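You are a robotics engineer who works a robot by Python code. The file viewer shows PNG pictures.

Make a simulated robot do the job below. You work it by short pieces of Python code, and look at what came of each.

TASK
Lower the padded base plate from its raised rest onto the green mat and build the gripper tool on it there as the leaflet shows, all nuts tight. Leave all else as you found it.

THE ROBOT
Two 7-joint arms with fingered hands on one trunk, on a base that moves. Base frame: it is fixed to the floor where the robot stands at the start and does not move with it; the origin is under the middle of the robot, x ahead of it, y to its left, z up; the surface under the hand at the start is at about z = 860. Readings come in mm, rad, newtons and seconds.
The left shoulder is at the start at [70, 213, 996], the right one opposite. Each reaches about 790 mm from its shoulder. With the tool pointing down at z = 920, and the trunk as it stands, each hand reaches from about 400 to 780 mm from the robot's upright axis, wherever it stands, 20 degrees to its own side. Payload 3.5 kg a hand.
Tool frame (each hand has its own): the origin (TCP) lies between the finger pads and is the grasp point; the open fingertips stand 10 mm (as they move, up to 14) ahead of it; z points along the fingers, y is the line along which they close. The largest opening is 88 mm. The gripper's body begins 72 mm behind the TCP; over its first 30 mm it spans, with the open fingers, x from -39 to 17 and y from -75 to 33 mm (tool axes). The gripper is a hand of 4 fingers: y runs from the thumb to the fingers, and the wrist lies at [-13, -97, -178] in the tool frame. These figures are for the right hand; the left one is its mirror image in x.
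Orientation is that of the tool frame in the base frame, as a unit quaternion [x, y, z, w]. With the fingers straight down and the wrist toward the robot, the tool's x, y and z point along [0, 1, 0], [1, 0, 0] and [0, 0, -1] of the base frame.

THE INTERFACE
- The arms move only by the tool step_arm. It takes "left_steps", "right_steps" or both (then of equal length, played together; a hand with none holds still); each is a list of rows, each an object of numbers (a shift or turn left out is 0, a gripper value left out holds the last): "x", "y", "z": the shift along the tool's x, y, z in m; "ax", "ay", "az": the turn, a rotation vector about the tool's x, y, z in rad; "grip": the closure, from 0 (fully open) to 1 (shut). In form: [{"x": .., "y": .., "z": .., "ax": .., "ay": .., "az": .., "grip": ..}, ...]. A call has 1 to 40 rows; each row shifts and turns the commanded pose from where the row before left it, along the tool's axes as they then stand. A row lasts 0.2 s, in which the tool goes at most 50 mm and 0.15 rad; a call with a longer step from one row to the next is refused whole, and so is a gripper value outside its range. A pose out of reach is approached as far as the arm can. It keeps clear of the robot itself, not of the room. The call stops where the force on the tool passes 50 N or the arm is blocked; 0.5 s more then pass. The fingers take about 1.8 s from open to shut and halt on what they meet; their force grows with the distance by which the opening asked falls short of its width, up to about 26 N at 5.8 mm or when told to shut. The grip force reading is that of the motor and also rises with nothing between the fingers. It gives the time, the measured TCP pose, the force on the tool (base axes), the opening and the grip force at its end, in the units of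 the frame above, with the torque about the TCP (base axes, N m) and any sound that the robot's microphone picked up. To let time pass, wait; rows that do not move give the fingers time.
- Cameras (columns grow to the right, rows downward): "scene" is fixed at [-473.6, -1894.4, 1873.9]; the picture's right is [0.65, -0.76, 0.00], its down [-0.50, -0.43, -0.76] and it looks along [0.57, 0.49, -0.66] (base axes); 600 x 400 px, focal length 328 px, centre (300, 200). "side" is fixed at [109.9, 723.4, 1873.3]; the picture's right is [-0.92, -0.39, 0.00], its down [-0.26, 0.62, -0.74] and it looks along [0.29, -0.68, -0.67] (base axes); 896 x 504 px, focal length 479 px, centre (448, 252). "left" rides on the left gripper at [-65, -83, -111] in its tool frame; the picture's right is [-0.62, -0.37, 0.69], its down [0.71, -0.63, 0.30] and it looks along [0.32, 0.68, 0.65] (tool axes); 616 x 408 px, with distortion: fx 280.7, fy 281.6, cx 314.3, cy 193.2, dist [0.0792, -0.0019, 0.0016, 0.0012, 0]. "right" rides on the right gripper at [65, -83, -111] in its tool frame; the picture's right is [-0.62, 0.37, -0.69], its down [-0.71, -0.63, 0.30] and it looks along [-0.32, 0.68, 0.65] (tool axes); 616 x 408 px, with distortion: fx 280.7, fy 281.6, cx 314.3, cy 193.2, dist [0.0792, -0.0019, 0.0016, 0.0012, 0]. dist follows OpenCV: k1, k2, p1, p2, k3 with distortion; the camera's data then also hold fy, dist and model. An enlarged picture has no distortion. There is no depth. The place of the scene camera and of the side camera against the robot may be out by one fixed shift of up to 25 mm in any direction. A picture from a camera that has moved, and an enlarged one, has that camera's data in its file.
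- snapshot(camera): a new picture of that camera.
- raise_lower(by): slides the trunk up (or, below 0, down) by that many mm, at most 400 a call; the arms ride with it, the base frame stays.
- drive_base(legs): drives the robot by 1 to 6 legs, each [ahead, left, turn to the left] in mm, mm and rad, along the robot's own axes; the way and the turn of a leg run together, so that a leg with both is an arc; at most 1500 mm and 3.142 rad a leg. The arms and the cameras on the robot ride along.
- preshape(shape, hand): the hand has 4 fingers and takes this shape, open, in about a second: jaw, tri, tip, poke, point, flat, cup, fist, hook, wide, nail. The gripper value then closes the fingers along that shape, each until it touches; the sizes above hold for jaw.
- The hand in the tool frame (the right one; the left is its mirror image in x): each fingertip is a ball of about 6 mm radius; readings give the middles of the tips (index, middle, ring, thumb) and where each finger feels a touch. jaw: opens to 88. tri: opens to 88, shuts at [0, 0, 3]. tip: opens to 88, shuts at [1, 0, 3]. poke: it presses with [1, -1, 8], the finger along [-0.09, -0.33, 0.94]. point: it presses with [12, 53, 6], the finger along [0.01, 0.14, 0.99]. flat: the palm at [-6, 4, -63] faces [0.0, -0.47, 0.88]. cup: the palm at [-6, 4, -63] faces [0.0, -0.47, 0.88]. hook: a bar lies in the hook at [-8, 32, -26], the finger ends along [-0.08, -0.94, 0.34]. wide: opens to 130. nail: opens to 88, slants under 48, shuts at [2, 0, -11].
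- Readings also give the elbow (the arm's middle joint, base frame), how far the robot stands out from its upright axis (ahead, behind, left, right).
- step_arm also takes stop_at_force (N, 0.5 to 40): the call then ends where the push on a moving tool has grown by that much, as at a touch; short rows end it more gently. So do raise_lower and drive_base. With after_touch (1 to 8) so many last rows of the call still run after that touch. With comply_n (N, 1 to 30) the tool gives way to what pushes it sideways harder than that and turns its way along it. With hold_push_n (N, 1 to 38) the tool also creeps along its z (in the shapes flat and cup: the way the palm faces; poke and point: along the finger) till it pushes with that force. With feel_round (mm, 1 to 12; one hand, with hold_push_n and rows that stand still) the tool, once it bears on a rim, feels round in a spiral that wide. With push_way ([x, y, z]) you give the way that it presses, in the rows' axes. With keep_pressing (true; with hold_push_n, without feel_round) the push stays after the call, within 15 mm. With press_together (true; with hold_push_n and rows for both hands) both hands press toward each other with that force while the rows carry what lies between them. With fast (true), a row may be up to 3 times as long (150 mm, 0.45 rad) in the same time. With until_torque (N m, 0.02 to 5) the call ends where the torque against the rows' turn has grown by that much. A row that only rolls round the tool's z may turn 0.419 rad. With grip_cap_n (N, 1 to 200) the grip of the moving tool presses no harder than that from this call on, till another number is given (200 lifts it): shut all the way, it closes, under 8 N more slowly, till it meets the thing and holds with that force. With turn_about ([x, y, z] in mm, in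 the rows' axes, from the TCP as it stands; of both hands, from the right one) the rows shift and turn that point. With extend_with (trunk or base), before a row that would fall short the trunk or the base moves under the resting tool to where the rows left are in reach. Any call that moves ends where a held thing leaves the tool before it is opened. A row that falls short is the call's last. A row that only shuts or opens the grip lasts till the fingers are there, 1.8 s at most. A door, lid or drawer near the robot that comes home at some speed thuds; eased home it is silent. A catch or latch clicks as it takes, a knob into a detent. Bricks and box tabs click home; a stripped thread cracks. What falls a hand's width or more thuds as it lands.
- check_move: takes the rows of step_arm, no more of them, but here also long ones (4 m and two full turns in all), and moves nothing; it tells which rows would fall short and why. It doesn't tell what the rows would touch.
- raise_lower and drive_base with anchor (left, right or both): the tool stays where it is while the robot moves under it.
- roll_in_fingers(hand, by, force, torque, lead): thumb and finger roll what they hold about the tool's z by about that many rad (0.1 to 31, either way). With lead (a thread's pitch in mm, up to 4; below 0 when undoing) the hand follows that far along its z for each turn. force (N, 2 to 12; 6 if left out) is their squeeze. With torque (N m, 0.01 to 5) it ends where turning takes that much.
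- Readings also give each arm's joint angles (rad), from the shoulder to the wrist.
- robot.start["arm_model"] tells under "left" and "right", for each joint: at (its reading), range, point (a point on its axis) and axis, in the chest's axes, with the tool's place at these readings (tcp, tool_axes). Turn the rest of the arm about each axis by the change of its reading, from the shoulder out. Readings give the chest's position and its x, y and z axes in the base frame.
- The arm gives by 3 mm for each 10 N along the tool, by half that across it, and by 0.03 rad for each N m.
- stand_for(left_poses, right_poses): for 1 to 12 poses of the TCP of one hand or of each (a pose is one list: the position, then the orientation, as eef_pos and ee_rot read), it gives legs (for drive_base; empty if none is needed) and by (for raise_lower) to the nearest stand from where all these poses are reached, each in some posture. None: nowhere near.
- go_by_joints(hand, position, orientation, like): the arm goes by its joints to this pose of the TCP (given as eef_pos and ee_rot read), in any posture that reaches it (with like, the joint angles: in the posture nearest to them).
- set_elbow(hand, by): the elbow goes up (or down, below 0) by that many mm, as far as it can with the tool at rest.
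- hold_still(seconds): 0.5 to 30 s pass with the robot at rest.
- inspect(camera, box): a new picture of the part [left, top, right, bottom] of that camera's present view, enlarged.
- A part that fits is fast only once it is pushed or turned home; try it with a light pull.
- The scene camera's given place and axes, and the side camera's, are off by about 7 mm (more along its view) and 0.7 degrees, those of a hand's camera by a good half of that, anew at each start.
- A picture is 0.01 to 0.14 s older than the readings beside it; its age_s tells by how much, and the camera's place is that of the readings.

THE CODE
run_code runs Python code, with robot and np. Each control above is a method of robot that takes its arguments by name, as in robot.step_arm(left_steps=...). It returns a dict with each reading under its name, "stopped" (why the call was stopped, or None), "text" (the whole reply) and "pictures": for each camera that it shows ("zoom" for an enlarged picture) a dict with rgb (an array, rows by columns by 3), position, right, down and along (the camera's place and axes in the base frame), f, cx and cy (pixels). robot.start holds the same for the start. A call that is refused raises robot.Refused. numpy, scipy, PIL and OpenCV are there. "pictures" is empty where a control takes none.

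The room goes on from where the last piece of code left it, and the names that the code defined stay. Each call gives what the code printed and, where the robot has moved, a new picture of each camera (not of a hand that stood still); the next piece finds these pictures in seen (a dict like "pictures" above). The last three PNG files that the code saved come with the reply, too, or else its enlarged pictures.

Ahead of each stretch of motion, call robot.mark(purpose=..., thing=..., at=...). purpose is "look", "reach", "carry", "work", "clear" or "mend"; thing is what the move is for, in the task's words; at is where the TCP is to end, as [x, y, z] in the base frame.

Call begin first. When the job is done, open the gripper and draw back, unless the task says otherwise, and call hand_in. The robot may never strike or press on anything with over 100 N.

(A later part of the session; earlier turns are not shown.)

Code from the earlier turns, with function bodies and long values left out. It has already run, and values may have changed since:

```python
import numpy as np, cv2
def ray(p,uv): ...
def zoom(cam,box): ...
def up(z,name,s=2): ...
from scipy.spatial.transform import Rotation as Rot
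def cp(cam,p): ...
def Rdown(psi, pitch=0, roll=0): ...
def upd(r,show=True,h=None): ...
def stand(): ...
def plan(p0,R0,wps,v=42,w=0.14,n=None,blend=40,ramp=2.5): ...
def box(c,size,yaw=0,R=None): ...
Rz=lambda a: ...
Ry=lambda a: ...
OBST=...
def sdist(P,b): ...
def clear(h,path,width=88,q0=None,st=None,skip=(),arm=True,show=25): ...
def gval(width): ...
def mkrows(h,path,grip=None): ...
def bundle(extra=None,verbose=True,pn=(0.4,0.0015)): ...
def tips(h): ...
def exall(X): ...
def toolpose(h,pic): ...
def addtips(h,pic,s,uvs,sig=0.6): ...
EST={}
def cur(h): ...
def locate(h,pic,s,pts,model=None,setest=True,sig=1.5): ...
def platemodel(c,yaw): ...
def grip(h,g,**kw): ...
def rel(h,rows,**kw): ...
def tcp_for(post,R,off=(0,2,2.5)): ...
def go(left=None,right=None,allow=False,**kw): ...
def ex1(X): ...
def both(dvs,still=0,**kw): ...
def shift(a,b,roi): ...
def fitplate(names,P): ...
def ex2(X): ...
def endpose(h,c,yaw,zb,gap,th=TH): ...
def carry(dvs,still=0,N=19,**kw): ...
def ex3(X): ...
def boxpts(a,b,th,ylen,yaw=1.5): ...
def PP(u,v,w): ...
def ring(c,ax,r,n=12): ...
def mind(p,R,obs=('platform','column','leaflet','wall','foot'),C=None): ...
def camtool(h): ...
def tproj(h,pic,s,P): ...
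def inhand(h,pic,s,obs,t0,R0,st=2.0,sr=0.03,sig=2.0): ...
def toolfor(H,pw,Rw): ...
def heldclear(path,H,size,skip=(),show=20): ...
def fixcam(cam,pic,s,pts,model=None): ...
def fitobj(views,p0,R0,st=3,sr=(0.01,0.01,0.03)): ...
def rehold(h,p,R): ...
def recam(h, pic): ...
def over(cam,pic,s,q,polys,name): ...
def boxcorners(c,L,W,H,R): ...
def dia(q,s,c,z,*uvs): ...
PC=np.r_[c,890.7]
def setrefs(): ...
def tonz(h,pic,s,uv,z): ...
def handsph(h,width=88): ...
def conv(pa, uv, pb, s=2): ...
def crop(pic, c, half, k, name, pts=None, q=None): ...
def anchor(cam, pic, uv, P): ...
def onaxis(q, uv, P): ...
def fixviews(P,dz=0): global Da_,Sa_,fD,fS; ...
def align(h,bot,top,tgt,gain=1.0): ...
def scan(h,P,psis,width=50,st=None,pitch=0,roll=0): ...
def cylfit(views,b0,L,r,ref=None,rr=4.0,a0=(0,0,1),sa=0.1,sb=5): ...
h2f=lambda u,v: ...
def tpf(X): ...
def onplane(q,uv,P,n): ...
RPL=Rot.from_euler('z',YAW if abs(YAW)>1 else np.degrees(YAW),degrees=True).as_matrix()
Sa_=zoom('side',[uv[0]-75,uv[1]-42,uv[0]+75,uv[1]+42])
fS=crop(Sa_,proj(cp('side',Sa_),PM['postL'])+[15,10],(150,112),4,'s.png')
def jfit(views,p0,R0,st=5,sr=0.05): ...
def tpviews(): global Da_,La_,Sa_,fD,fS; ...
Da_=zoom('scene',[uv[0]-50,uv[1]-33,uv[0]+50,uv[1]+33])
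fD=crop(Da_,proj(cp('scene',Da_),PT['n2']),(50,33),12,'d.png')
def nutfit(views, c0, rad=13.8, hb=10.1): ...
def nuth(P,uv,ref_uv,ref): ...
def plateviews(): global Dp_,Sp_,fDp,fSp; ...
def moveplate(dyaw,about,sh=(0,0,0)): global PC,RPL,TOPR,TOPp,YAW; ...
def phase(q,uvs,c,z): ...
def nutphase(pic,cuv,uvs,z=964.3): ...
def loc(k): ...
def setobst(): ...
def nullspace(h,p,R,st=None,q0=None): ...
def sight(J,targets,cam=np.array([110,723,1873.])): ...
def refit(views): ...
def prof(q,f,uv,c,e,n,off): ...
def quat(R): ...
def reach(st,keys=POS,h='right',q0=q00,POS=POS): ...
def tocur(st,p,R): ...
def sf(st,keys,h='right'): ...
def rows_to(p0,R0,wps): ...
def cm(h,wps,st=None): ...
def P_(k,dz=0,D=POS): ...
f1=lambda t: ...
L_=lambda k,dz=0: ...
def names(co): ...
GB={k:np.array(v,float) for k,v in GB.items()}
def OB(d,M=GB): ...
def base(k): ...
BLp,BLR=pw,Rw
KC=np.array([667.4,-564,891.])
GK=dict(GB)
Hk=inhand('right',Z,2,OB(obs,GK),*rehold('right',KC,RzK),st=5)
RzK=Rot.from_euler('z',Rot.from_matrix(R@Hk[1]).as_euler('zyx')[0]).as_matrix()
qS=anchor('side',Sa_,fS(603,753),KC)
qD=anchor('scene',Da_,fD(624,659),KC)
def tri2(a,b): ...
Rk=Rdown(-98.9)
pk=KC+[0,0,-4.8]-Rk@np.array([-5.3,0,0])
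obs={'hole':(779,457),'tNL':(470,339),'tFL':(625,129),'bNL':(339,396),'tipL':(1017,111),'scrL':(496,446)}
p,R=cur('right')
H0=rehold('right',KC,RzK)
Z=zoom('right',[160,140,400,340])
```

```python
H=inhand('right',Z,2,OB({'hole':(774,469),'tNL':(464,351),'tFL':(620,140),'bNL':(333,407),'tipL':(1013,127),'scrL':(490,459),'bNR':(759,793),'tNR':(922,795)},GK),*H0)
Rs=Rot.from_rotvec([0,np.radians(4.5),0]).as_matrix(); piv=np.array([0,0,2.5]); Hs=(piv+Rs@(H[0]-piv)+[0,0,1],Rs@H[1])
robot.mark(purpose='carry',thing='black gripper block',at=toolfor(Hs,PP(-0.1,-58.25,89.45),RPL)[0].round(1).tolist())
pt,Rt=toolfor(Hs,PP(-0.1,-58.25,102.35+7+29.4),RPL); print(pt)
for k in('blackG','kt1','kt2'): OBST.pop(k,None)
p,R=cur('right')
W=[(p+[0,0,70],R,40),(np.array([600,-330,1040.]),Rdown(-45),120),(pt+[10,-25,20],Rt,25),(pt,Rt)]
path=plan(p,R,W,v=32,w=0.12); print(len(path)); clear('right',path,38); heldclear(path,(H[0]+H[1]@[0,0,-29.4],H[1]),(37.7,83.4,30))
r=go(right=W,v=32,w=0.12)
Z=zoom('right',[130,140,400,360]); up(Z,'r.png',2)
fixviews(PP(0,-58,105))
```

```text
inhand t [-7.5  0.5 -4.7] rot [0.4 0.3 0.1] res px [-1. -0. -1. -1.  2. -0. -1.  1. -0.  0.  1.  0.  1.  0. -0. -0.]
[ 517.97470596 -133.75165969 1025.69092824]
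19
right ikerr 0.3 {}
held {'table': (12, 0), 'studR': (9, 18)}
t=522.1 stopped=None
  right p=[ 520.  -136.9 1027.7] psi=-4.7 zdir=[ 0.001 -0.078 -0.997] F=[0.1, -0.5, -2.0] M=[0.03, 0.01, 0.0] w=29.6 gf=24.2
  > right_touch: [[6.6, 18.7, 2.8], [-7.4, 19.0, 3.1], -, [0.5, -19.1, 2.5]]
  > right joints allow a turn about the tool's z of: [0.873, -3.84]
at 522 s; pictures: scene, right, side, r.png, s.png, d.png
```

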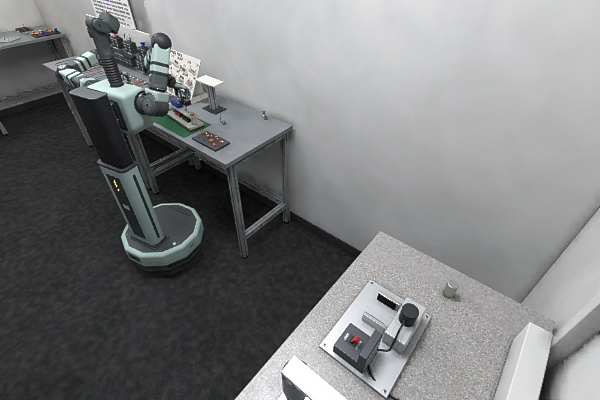

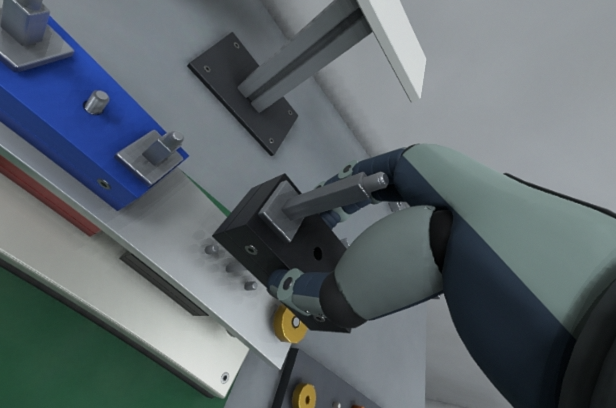

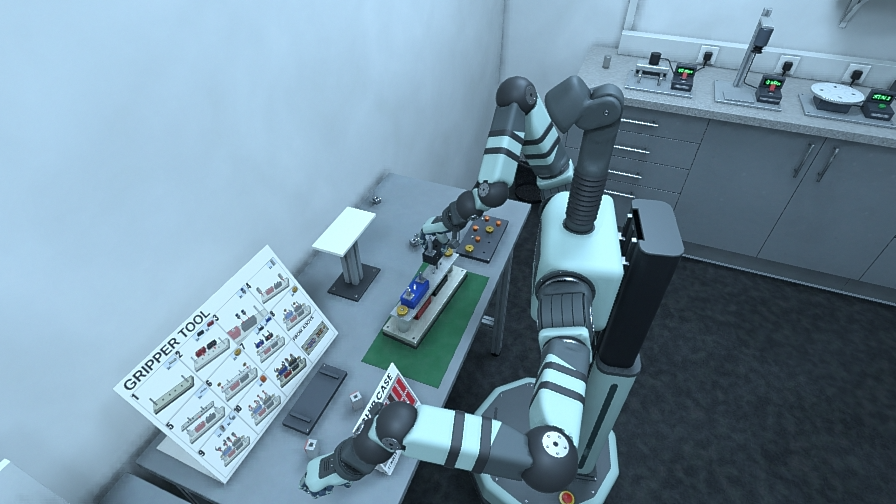

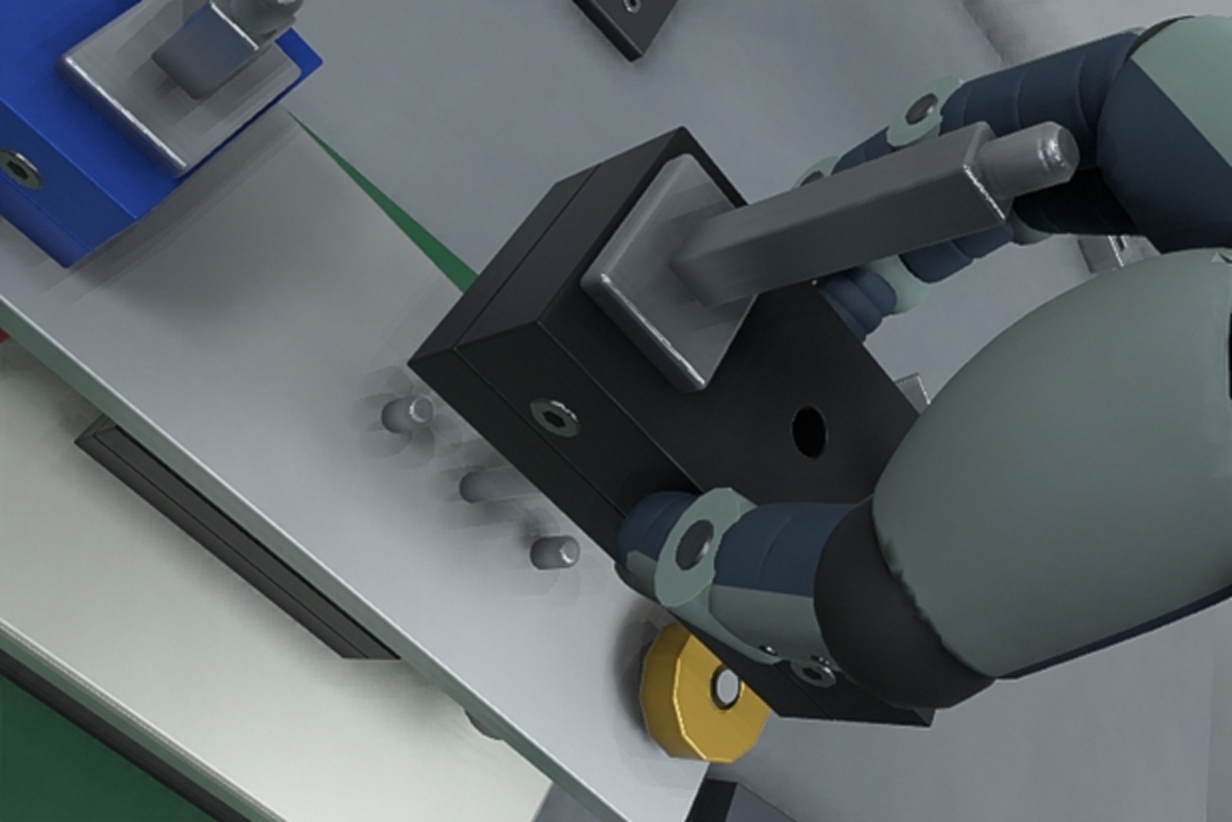

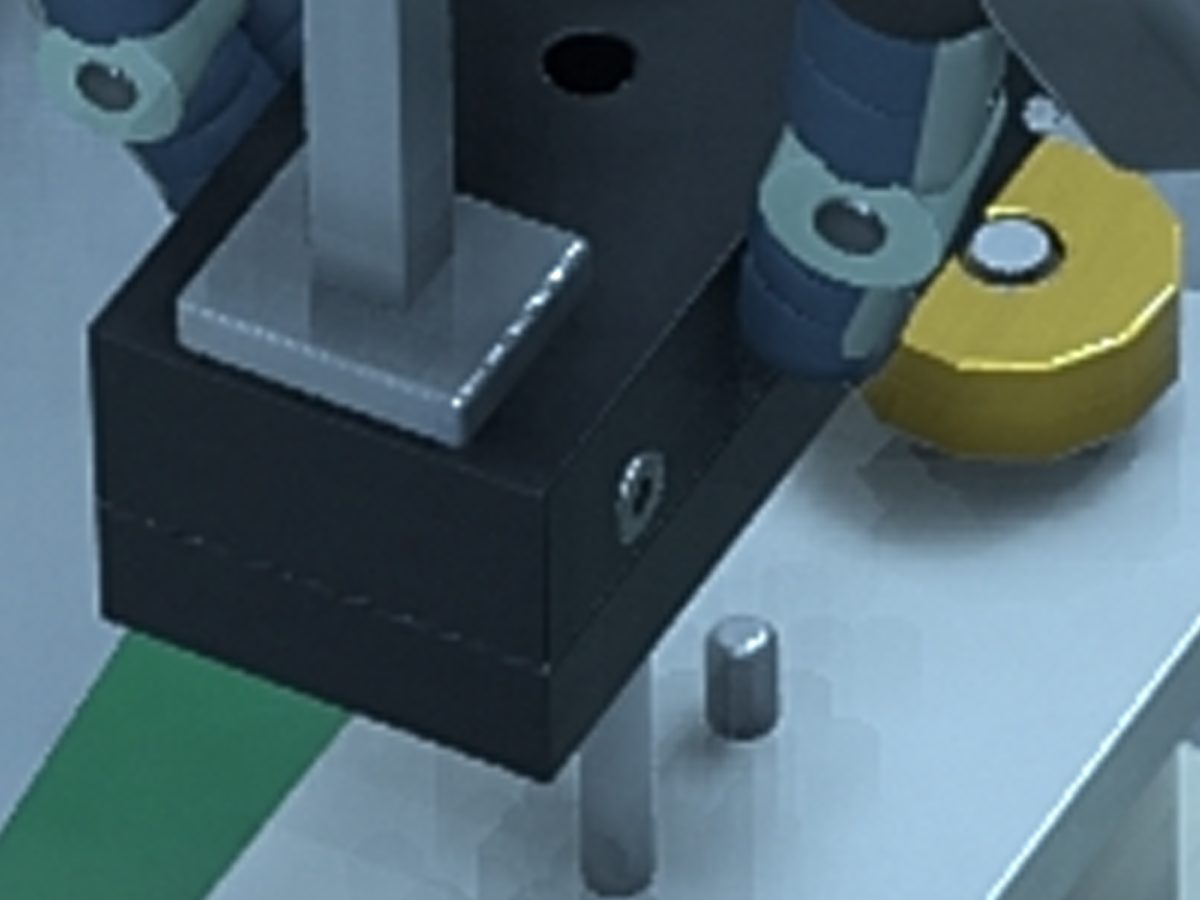

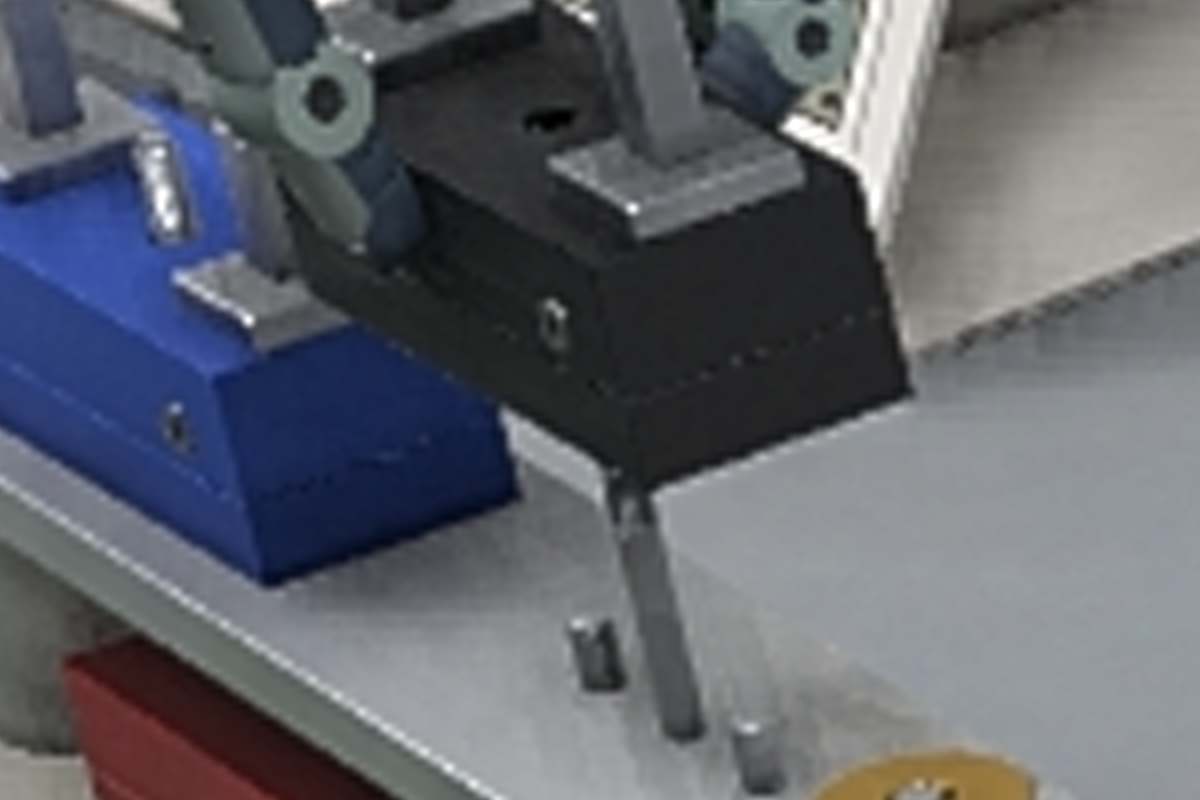

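```python
VS=(cp('side',Sa_),fS,OB({'tFL':(89,327),'tNL':(547,491),'bNL':(550,783),'bFL':(103,616),'hole':(590,63),'scrL':(641,494)},GK),[('TdD',(744,635)),('postR',(1012,249)),(base('TdD'),(744,720)),(base('TtsR'),(619,877))],0.25,1.5,0.001)
VD=(cp('scene',Da_),fD,OB({'tNR':(599,268),'tFR':(860,177),'bNR':(647,492),'bFR':(914,393),'hole':(549,119)},GK),[('TdC',(589,624)),('TdD',(750,724)),('TtsL',(155,145)),(base('TtsR'),(684,732))],0.35,1.5,0.001)
VH=(cp('right',Z),h2f,OB({'hole':(809,432),'tNL':(538,322),'tFL':(683,126),'bNL':(407,364),'tipL':(1061,151),'scrL':(555,417),'bNR':(782,716),'tNR':(929,726)},GK),[('postR',(727,687)),('TdC',(421,410)),('TdD',(569,551))],0.25,3,0.004)
pw,Rw=jfit([VS,VD,VH],PP(0,-58,138.4),RPL.copy())
print('bottom',(RPL.T@(pw+Rw@[0,0,-29.4]-PC)).round(2))
```

```text
view 0 [-0.  -0.1 -0.   0.1  0.2  0.  -0.1  0.   0.1 -0.   0.   0.2  0.  -0.1
 -0.5  0.3  0.1 -0.3  0.2 -0.1] shift [ 0.1 -0.2 -0.6] [ 0.01 -0.    0.02]
   view 1 [-0.6  0.   0.4 -0.5  0.2 -0.   0.2  0.3  0.4  0.1 -0.1 -0.3  0.  -0.1
 -0.4 -0.  -0.1  0.5] shift [ 0.  -0.5  0.2] [0. 0. 0.]
   view 2 [ 0.1 -0.1 -0.1  0.1  0.1 -0.2 -0.1  0.   0.1 -0.1 -0.   0.2 -0.3  0.
  0.2  0.1 -0.3 -0.4  0.1  0.1  0.3  0.3] shift [-0.5  0.1  1.1] [ 0.17 -0.03  0.15]
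obj in plate frame [  1.3  -59.04 142.66] rot vs R0 (world axes) deg [-0.42 -0.59  0.66] sd [0.16 0.2  0.2 ] [0.18 0.22 0.17]
bottom [  1.62 -59.23 113.26]
at 522 s; pictures: none, as the robot has not moved
```

```python
H=rehold('right',pw,Rw)
pt,Rt=toolfor(H,PP(-0.1,-58.25,102.35+4+29.4),RPL)
r=go(right=[(pt,Rt,1.5),(pt-[0,0,20],Rt)],v=2.5,w=0.02,stop_at_force=3,allow=True)
Z=zoom('right',[130,140,400,360]); up(Z,'r.png',2)
fixviews(PP(0,-58,85))
```

```text
t=524.1 stopped=stopped in row 7 (right hand): the force on the tool changed by as much as was asked; the commanded pose now lies on the row's line, as far along as the tool got
  right p=[ 519.7 -135.8 1018.7] psi=-5.3 zdir=[-0.008 -0.072 -0.997] F=[0.4, -0.2, -2.0] M=[-0.02, 0.03, -0.02] w=29.0 gf=21.3
  > right_touch: [[7.8, 18.9, 2.8], [-7.3, 19.9, 2.7], -, [0.6, -19.5, 1.7]]
  > right joints allow a turn about the tool's z of: [0.873, -3.84]
  > stopped in row 7 (right hand): the force on the tool changed by as much as was asked; the commanded pose now lies on the row's line, as far along as the tool got
  est reset [ 3.  -3.  19.8]
at 524 s; pictures: scene, right, side, r.png, s.png, d.png
```

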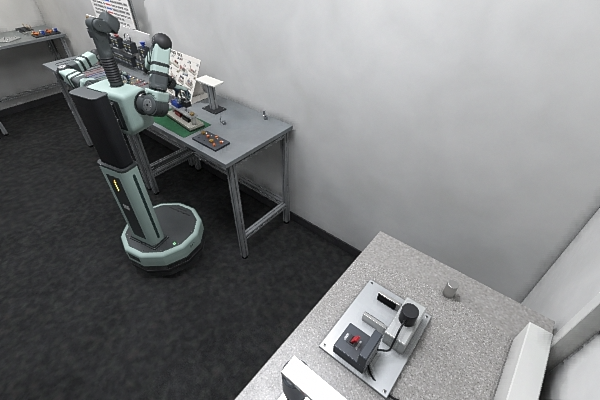

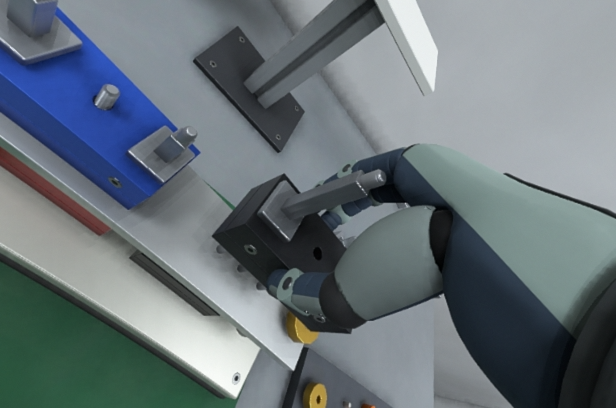

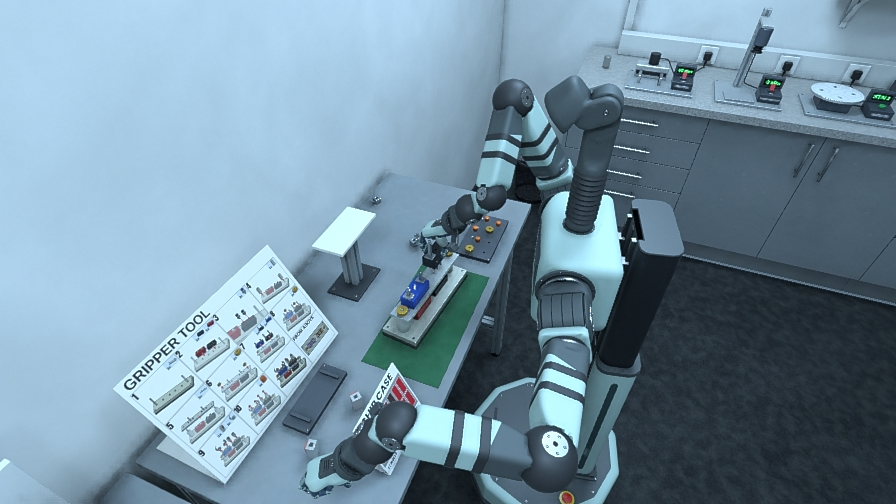

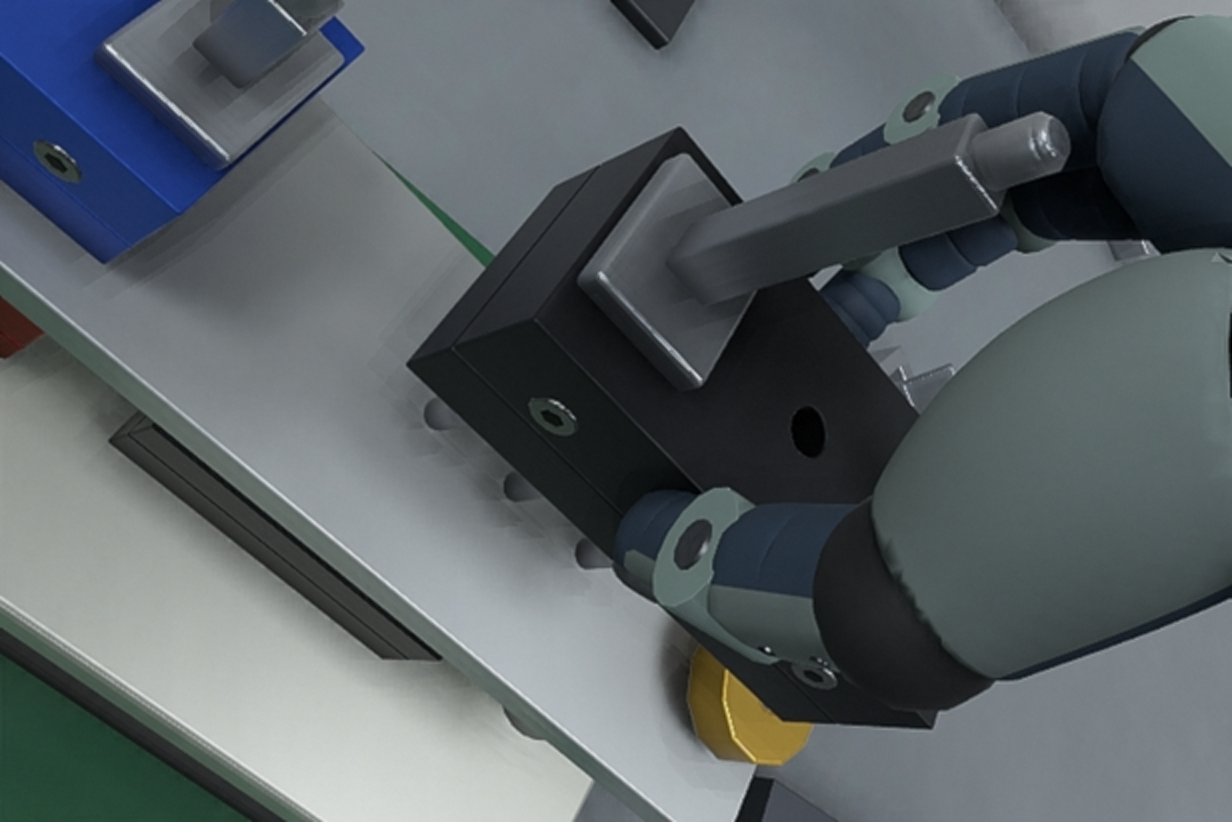

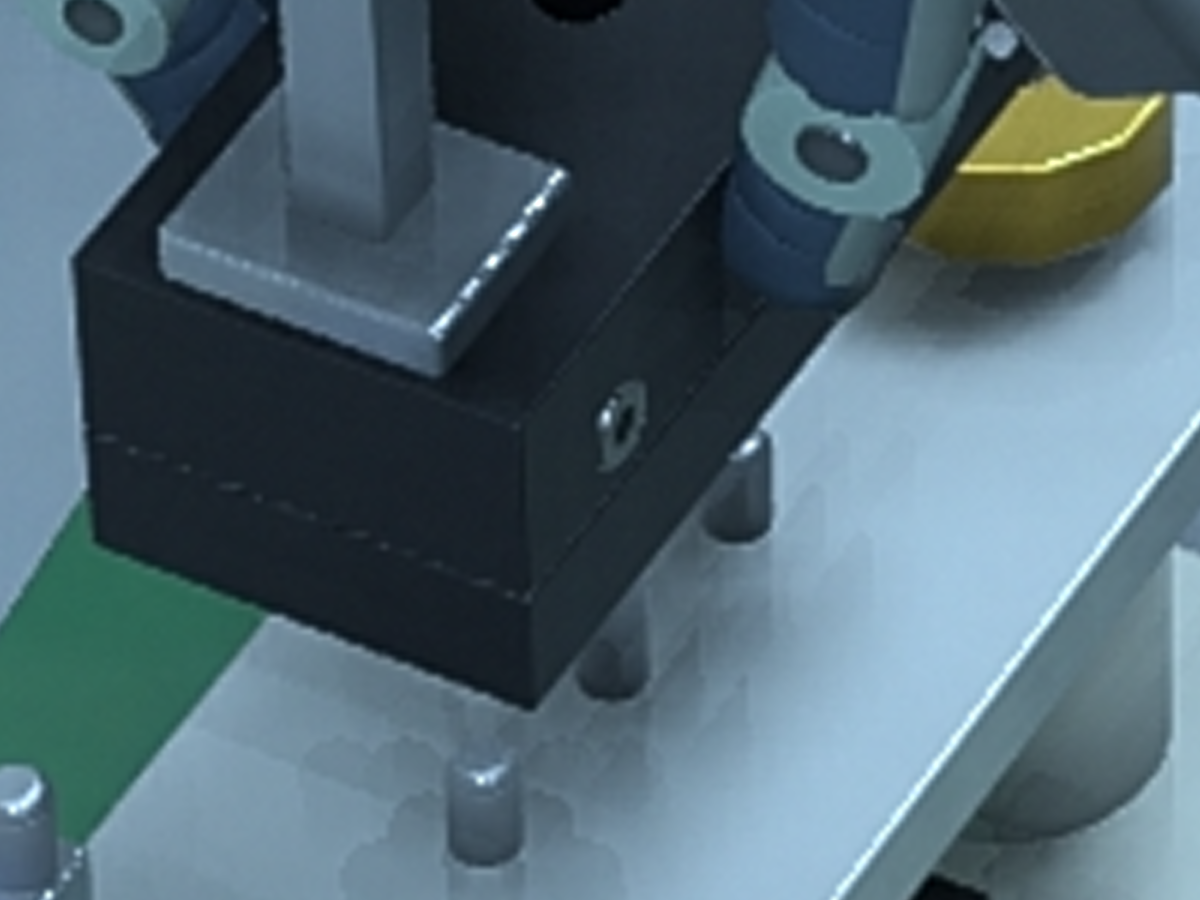

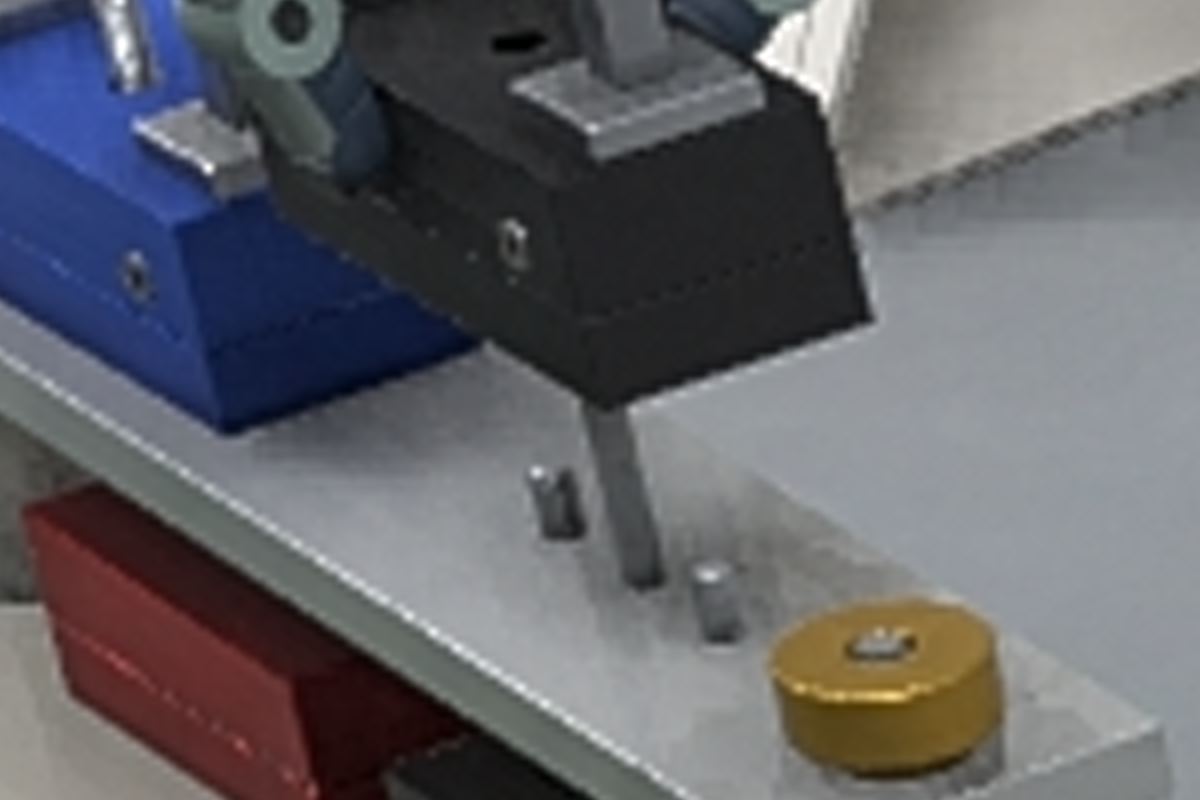

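```python
VS=(cp('side',Sa_),fS,OB({'tFL':(73,259),'tNL':(524,426),'bNL':(534,711),'bFL':(95,541),'scrL':(622,426)},GK),[('TdC',(485,762)),(base('TdC'),(486,845)),(base('TdD'),(738,522)),(base('TtsR'),(613,680))],0.25,1.5,0.001)
VD=(cp('scene',Da_),fD,OB({'tNR':(561,186),'tFR':(821,99),'bNR':(608,411),'bFR':(875,319),'hole':(517,42)},GK),[('TdC',(548,472)),('TdD',(710,570)),('postR',(882,641)),(base('TtsR'),(645,580))],0.35,1.5,0.001)
VH=(cp('right',Z),h2f,OB({'hole':(808,432),'tNL':(535,319),'tFL':(681,126),'bNL':(406,364),'tipL':(1053,141),'scrL':(553,416),'bNR':(784,719),'tNR':(931,728)},GK),[(BLp+BLR@GB['tNR'],(179,213)),(BLp+BLR@GB['bNR'],(105,264)),(BLp+BLR@GB['tFR'],(365,48))],0.3,3,0.004)
pw,Rw=jfit([VS,VD,VH],PP(0,-58,133),RPL.copy())
print('bottom',(RPL.T@(pw+Rw@[0,0,-29.4]-PC)).round(2))
```

```text
view 0 [-0.  -0.1 -0.1 -0.1  0.1 -0.  -0.2  0.1  0.1  0.  -0.   0.   0.1 -0.
 -0.  -0.   0.1  0.1] shift [0.1 0.3 0.2] [0.01 0.   0.  ]
   view 1 [-0.9  0.1  0.5 -0.4 -0.1  0.   0.2  0.1  0.3  0.   0.1 -0.5  0.  -0.1
 -0.   0.5 -0.2  0.3] shift [-0.3 -0.3 -0. ] [ 0.01  0.01 -0.01]
   view 2 [ 0.  -0.1 -0.1  0.2 -0.  -0.1 -0.   0.1 -0.  -0.   0.   0.2 -0.3  0.
  0.1 -0.1  0.2 -0.  -0.  -0.   0.1 -0.2] shift [ 0.  -0.  -0.3] [ 0.11 -0.07 -0.  ]
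obj in plate frame [  0.87 -57.11 132.09] rot vs R0 (world axes) deg [-1.04  0.16 -0.37] sd [0.17 0.2  0.2 ] [0.21 0.24 0.19]
bottom [  0.83 -57.65 102.7 ]
at 524 s; pictures: none, as the robot has not moved
```

```python
H=rehold('right',pw,Rw)
pt,Rt=toolfor(H,PP(-0.35,-58.3,103.2+29.4),RPL)
p,R=cur('right')
rows=rows_to(p,R,[(pt,Rt),(pt,Rt)]+[(pt-[0,0,d],Rt) for d in (0.8,2,3.5,5.5,8,10.5,13,15.5,17)])
r=rel('right',rows,stop_at_force=3)
Z=zoom('right',[130,140,400,360]); up(Z,'r.png',2)
fixviews(PP(0,-58,88))
```

```text
t=526.9 stopped=stopped in row 11 (right hand): the force on the tool changed by as much as was asked; the commanded pose now lies on the row's line, as far along as the tool got
  right p=[ 517.7 -134.7 1004. ] psi=-5.4 zdir=[-0.005 -0.054 -0.999] F=[2.8, -0.2, -0.9] M=[0.02, -0.03, 0.01] w=28.9 gf=21.9
  > right_touch: [[7.4, 18.4, 3.3], [-7.2, 19.4, 2.9], -, [0.9, -17.8, 2.4]]
  > right joints allow a turn about the tool's z of: [0.873, -3.84]
  > stopped in row 11 (right hand): the force on the tool changed by as much as was asked; the commanded pose now lies on the row's line, as far along as the tool got
at 527 s; pictures: scene, right, side, r.png, s.png, d.png
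```

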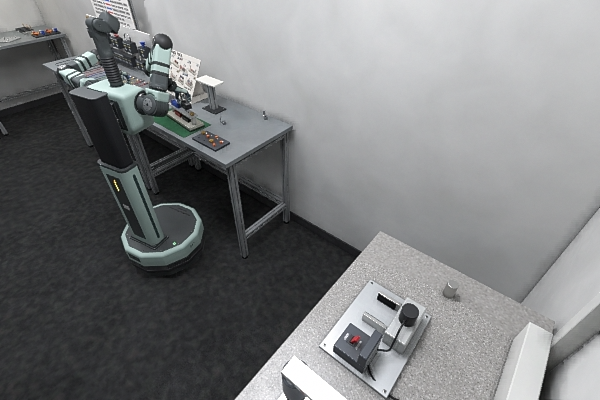

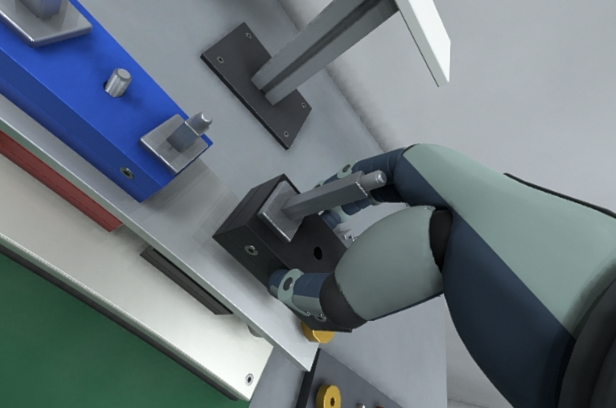

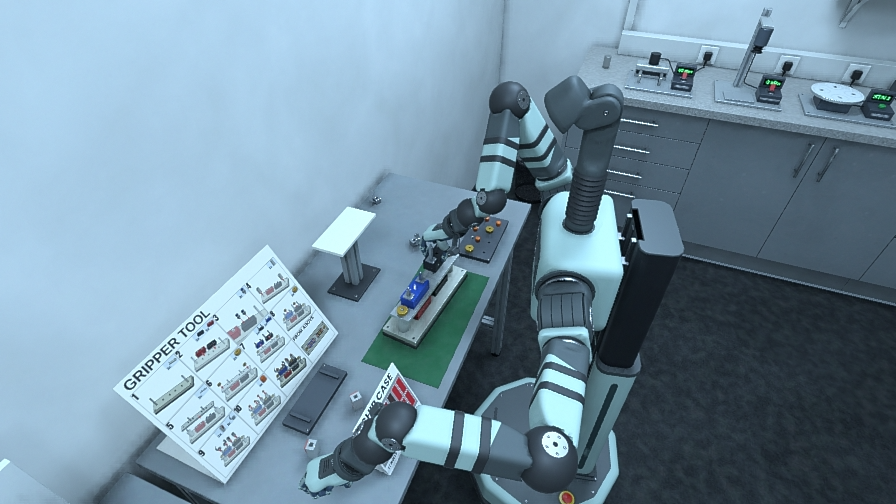

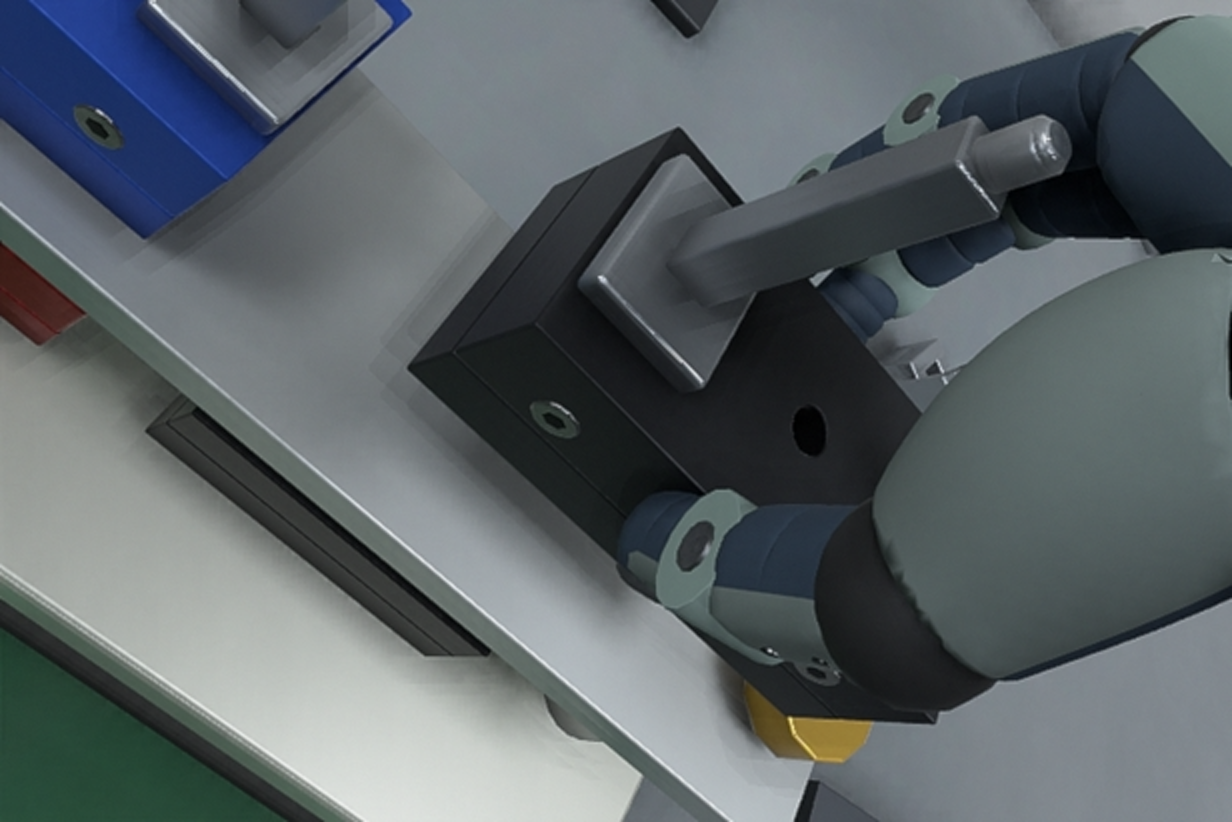

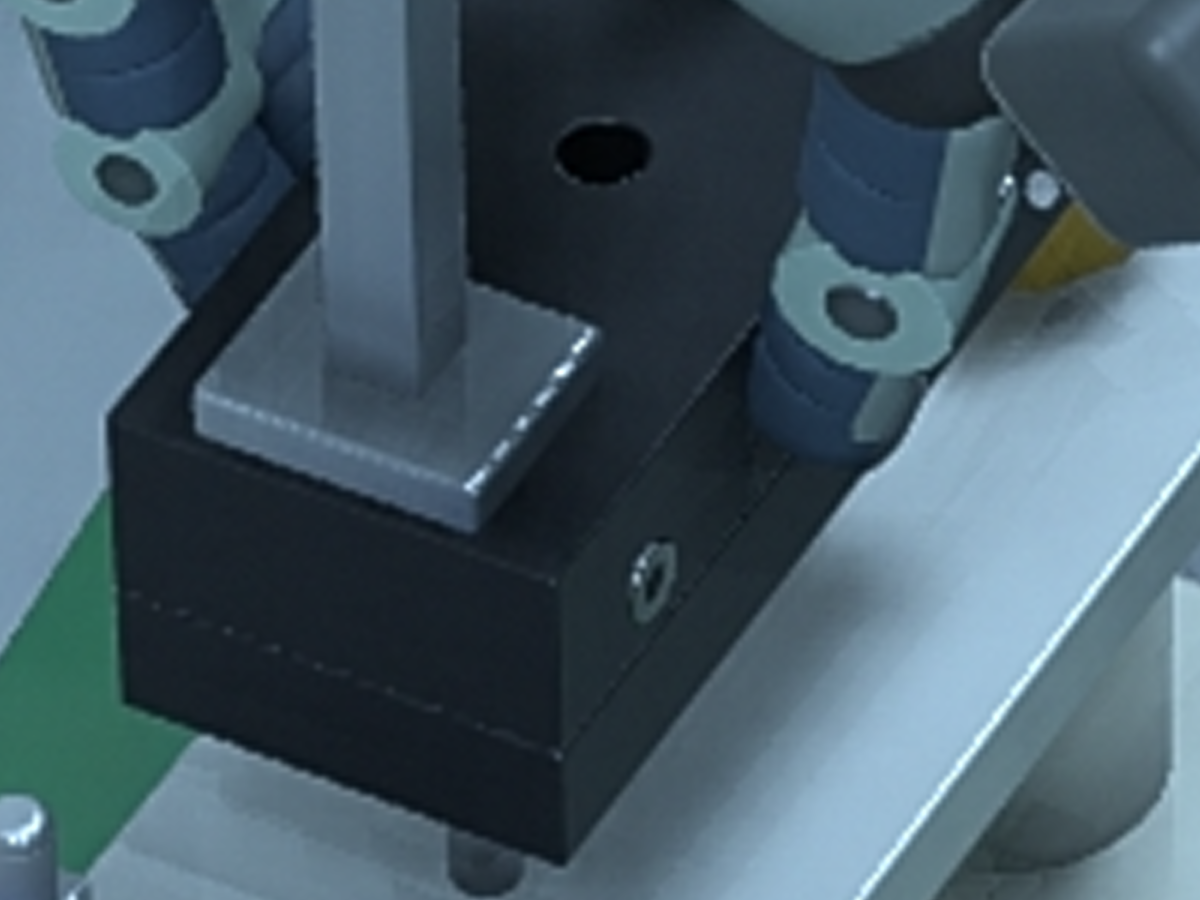

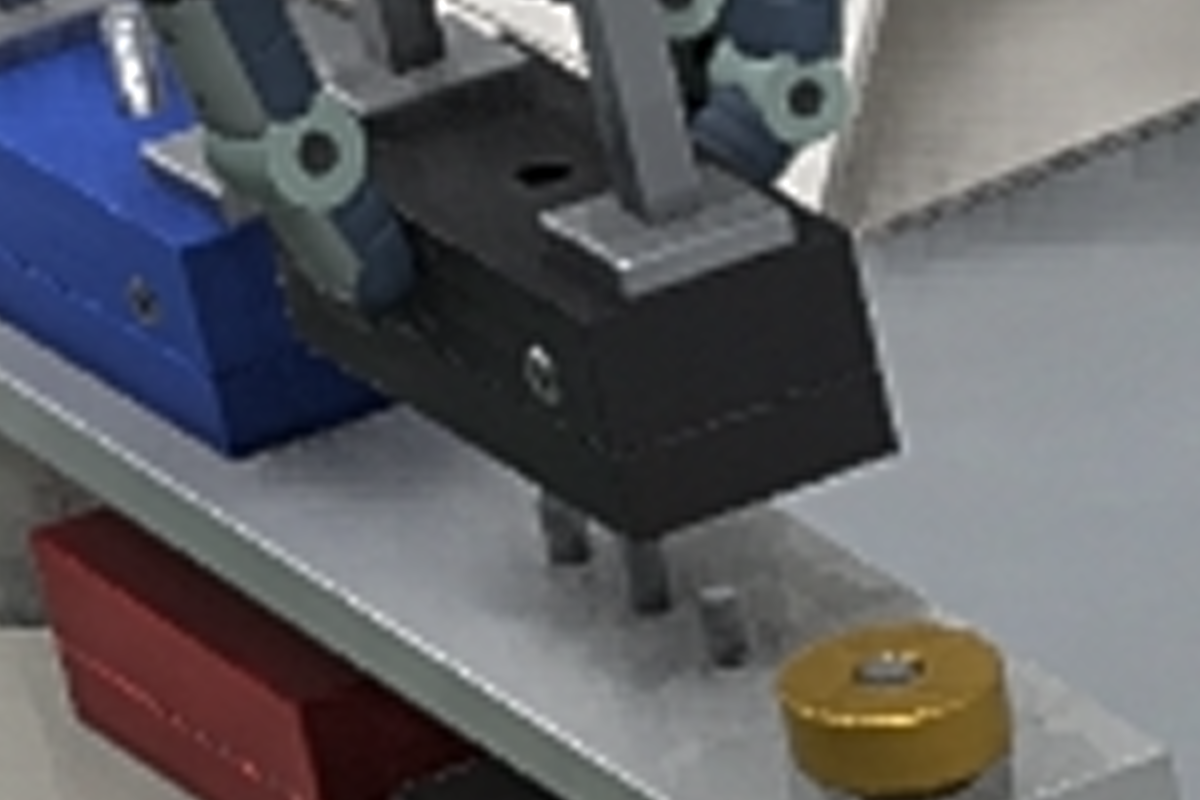

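```python
VS=(cp('side',Sa_),fS,OB({'tFL':(106,416),'tNL':(558,583),'bNL':(567,868),'bFL':(125,699),'scrL':(654,582),'hole':(603,153)},GK),[(base('TdC'),(487,875))],0.25,0.5,0.0005)
VD=(cp('scene',Da_),fD,OB({'tNR':(589,323),'tFR':(850,229),'bNR':(639,543),'bFR':(901,449),'hole':(543,175)},GK),[('TdD',(718,594)),('postR',(888,666)),(base('TtsR'),(653,605))],0.35,1.5,0.001)
VH=(cp('right',Z),h2f,OB({'hole':(809,430),'tNL':(537,322),'tFL':(680,126),'bNL':(407,368),'tipL':(1054,144),'scrL':(555,420),'bNR':(789,716),'tNR':(934,724)},GK),[(BLp+BLR@GB['tNR'],(228,181)),(BLp+BLR@GB['bNR'],(143,238)),(BLp+BLR@GB['tFR'],(412,12))],0.3,3,0.004)
pw,Rw=jfit([VS,VD,VH],PP(0,-58,118),RPL.copy())
print('bottom',(RPL.T@(pw+Rw@[0,0,-29.4]-PC)).round(2))
H=rehold('right',pw,Rw)
pt,Rt=toolfor(H,PP(0.15,-58.25,111),RPL); print(pt-cur('right')[0])
r=go(right=[(pt,Rt,3),(pt-[0,0,24],Rt)],v=2.5,w=0.02,stop_at_force=5,allow=True)
Z=zoom('right',[130,140,400,360]); up(Z,'r.png',2)
fixviews(PP(0,-58,75))
```

```text
view 0 [ 0.1 -0.   0.  -0.1 -0.1 -0.1 -0.2  0.2 -0.1  0.1  0.1  0.   0.1 -0. ] shift [ 0.1  0.1 -0. ] [ 0.01 -0.    0.01]
   view 1 [-0.5 -0.1  0.4 -0.  -0.2  0.1  0.2  0.   0.3 -0.3 -0.  -0.1  0.2  0.4
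 -0.2  0.1] shift [-0.2 -0.3  0. ] [ 0.    0.01 -0.01]
   view 2 [ 0.2  0.  -0.2  0.3 -0.   0.   0.   0.1 -0.1 -0.1  0.   0.  -0.4 -0.1
  0.2 -0.1 -0.  -0.3  0.2  0.1  0.1 -0.2] shift [-0.1  0.8 -0.3] [ 0.05 -0.09 -0.03]
obj in plate frame [ -0.48 -58.01 118.77] rot vs R0 (world axes) deg [-0.2  -0.07  0.34] sd [0.2  0.21 0.23] [0.21 0.24 0.19]
bottom [ -0.44 -58.11  89.37]
[ 0.64231249 -0.27370428 -7.7478808 ]
t=528.2 stopped=stopped in row 4 (right hand): the force on the tool changed by as much as was asked; the commanded pose now lies on the row's line, as far along as the tool got
  right p=[ 517.8 -135.6 1003.1] psi=-5.4 zdir=[-0.007 -0.055 -0.998] F=[1.5, -0.2, -2.2] M=[0.01, -0.06, 0.0] w=28.9 gf=22.0
  > right_touch: [[6.7, 19.0, 3.0], [-6.0, 18.7, 3.0], -, [-0.5, -18.9, 2.1]]
  > right joints allow a turn about the tool's z of: [0.873, -3.84]
  > stopped in row 4 (right hand): the force on the tool changed by as much as was asked; the commanded pose now lies on the row's line, as far along as the tool got
  est reset [-0.5 -0.6 30.8]
at 528 s; pictures: scene, side, r.png, s.png, d.png
```

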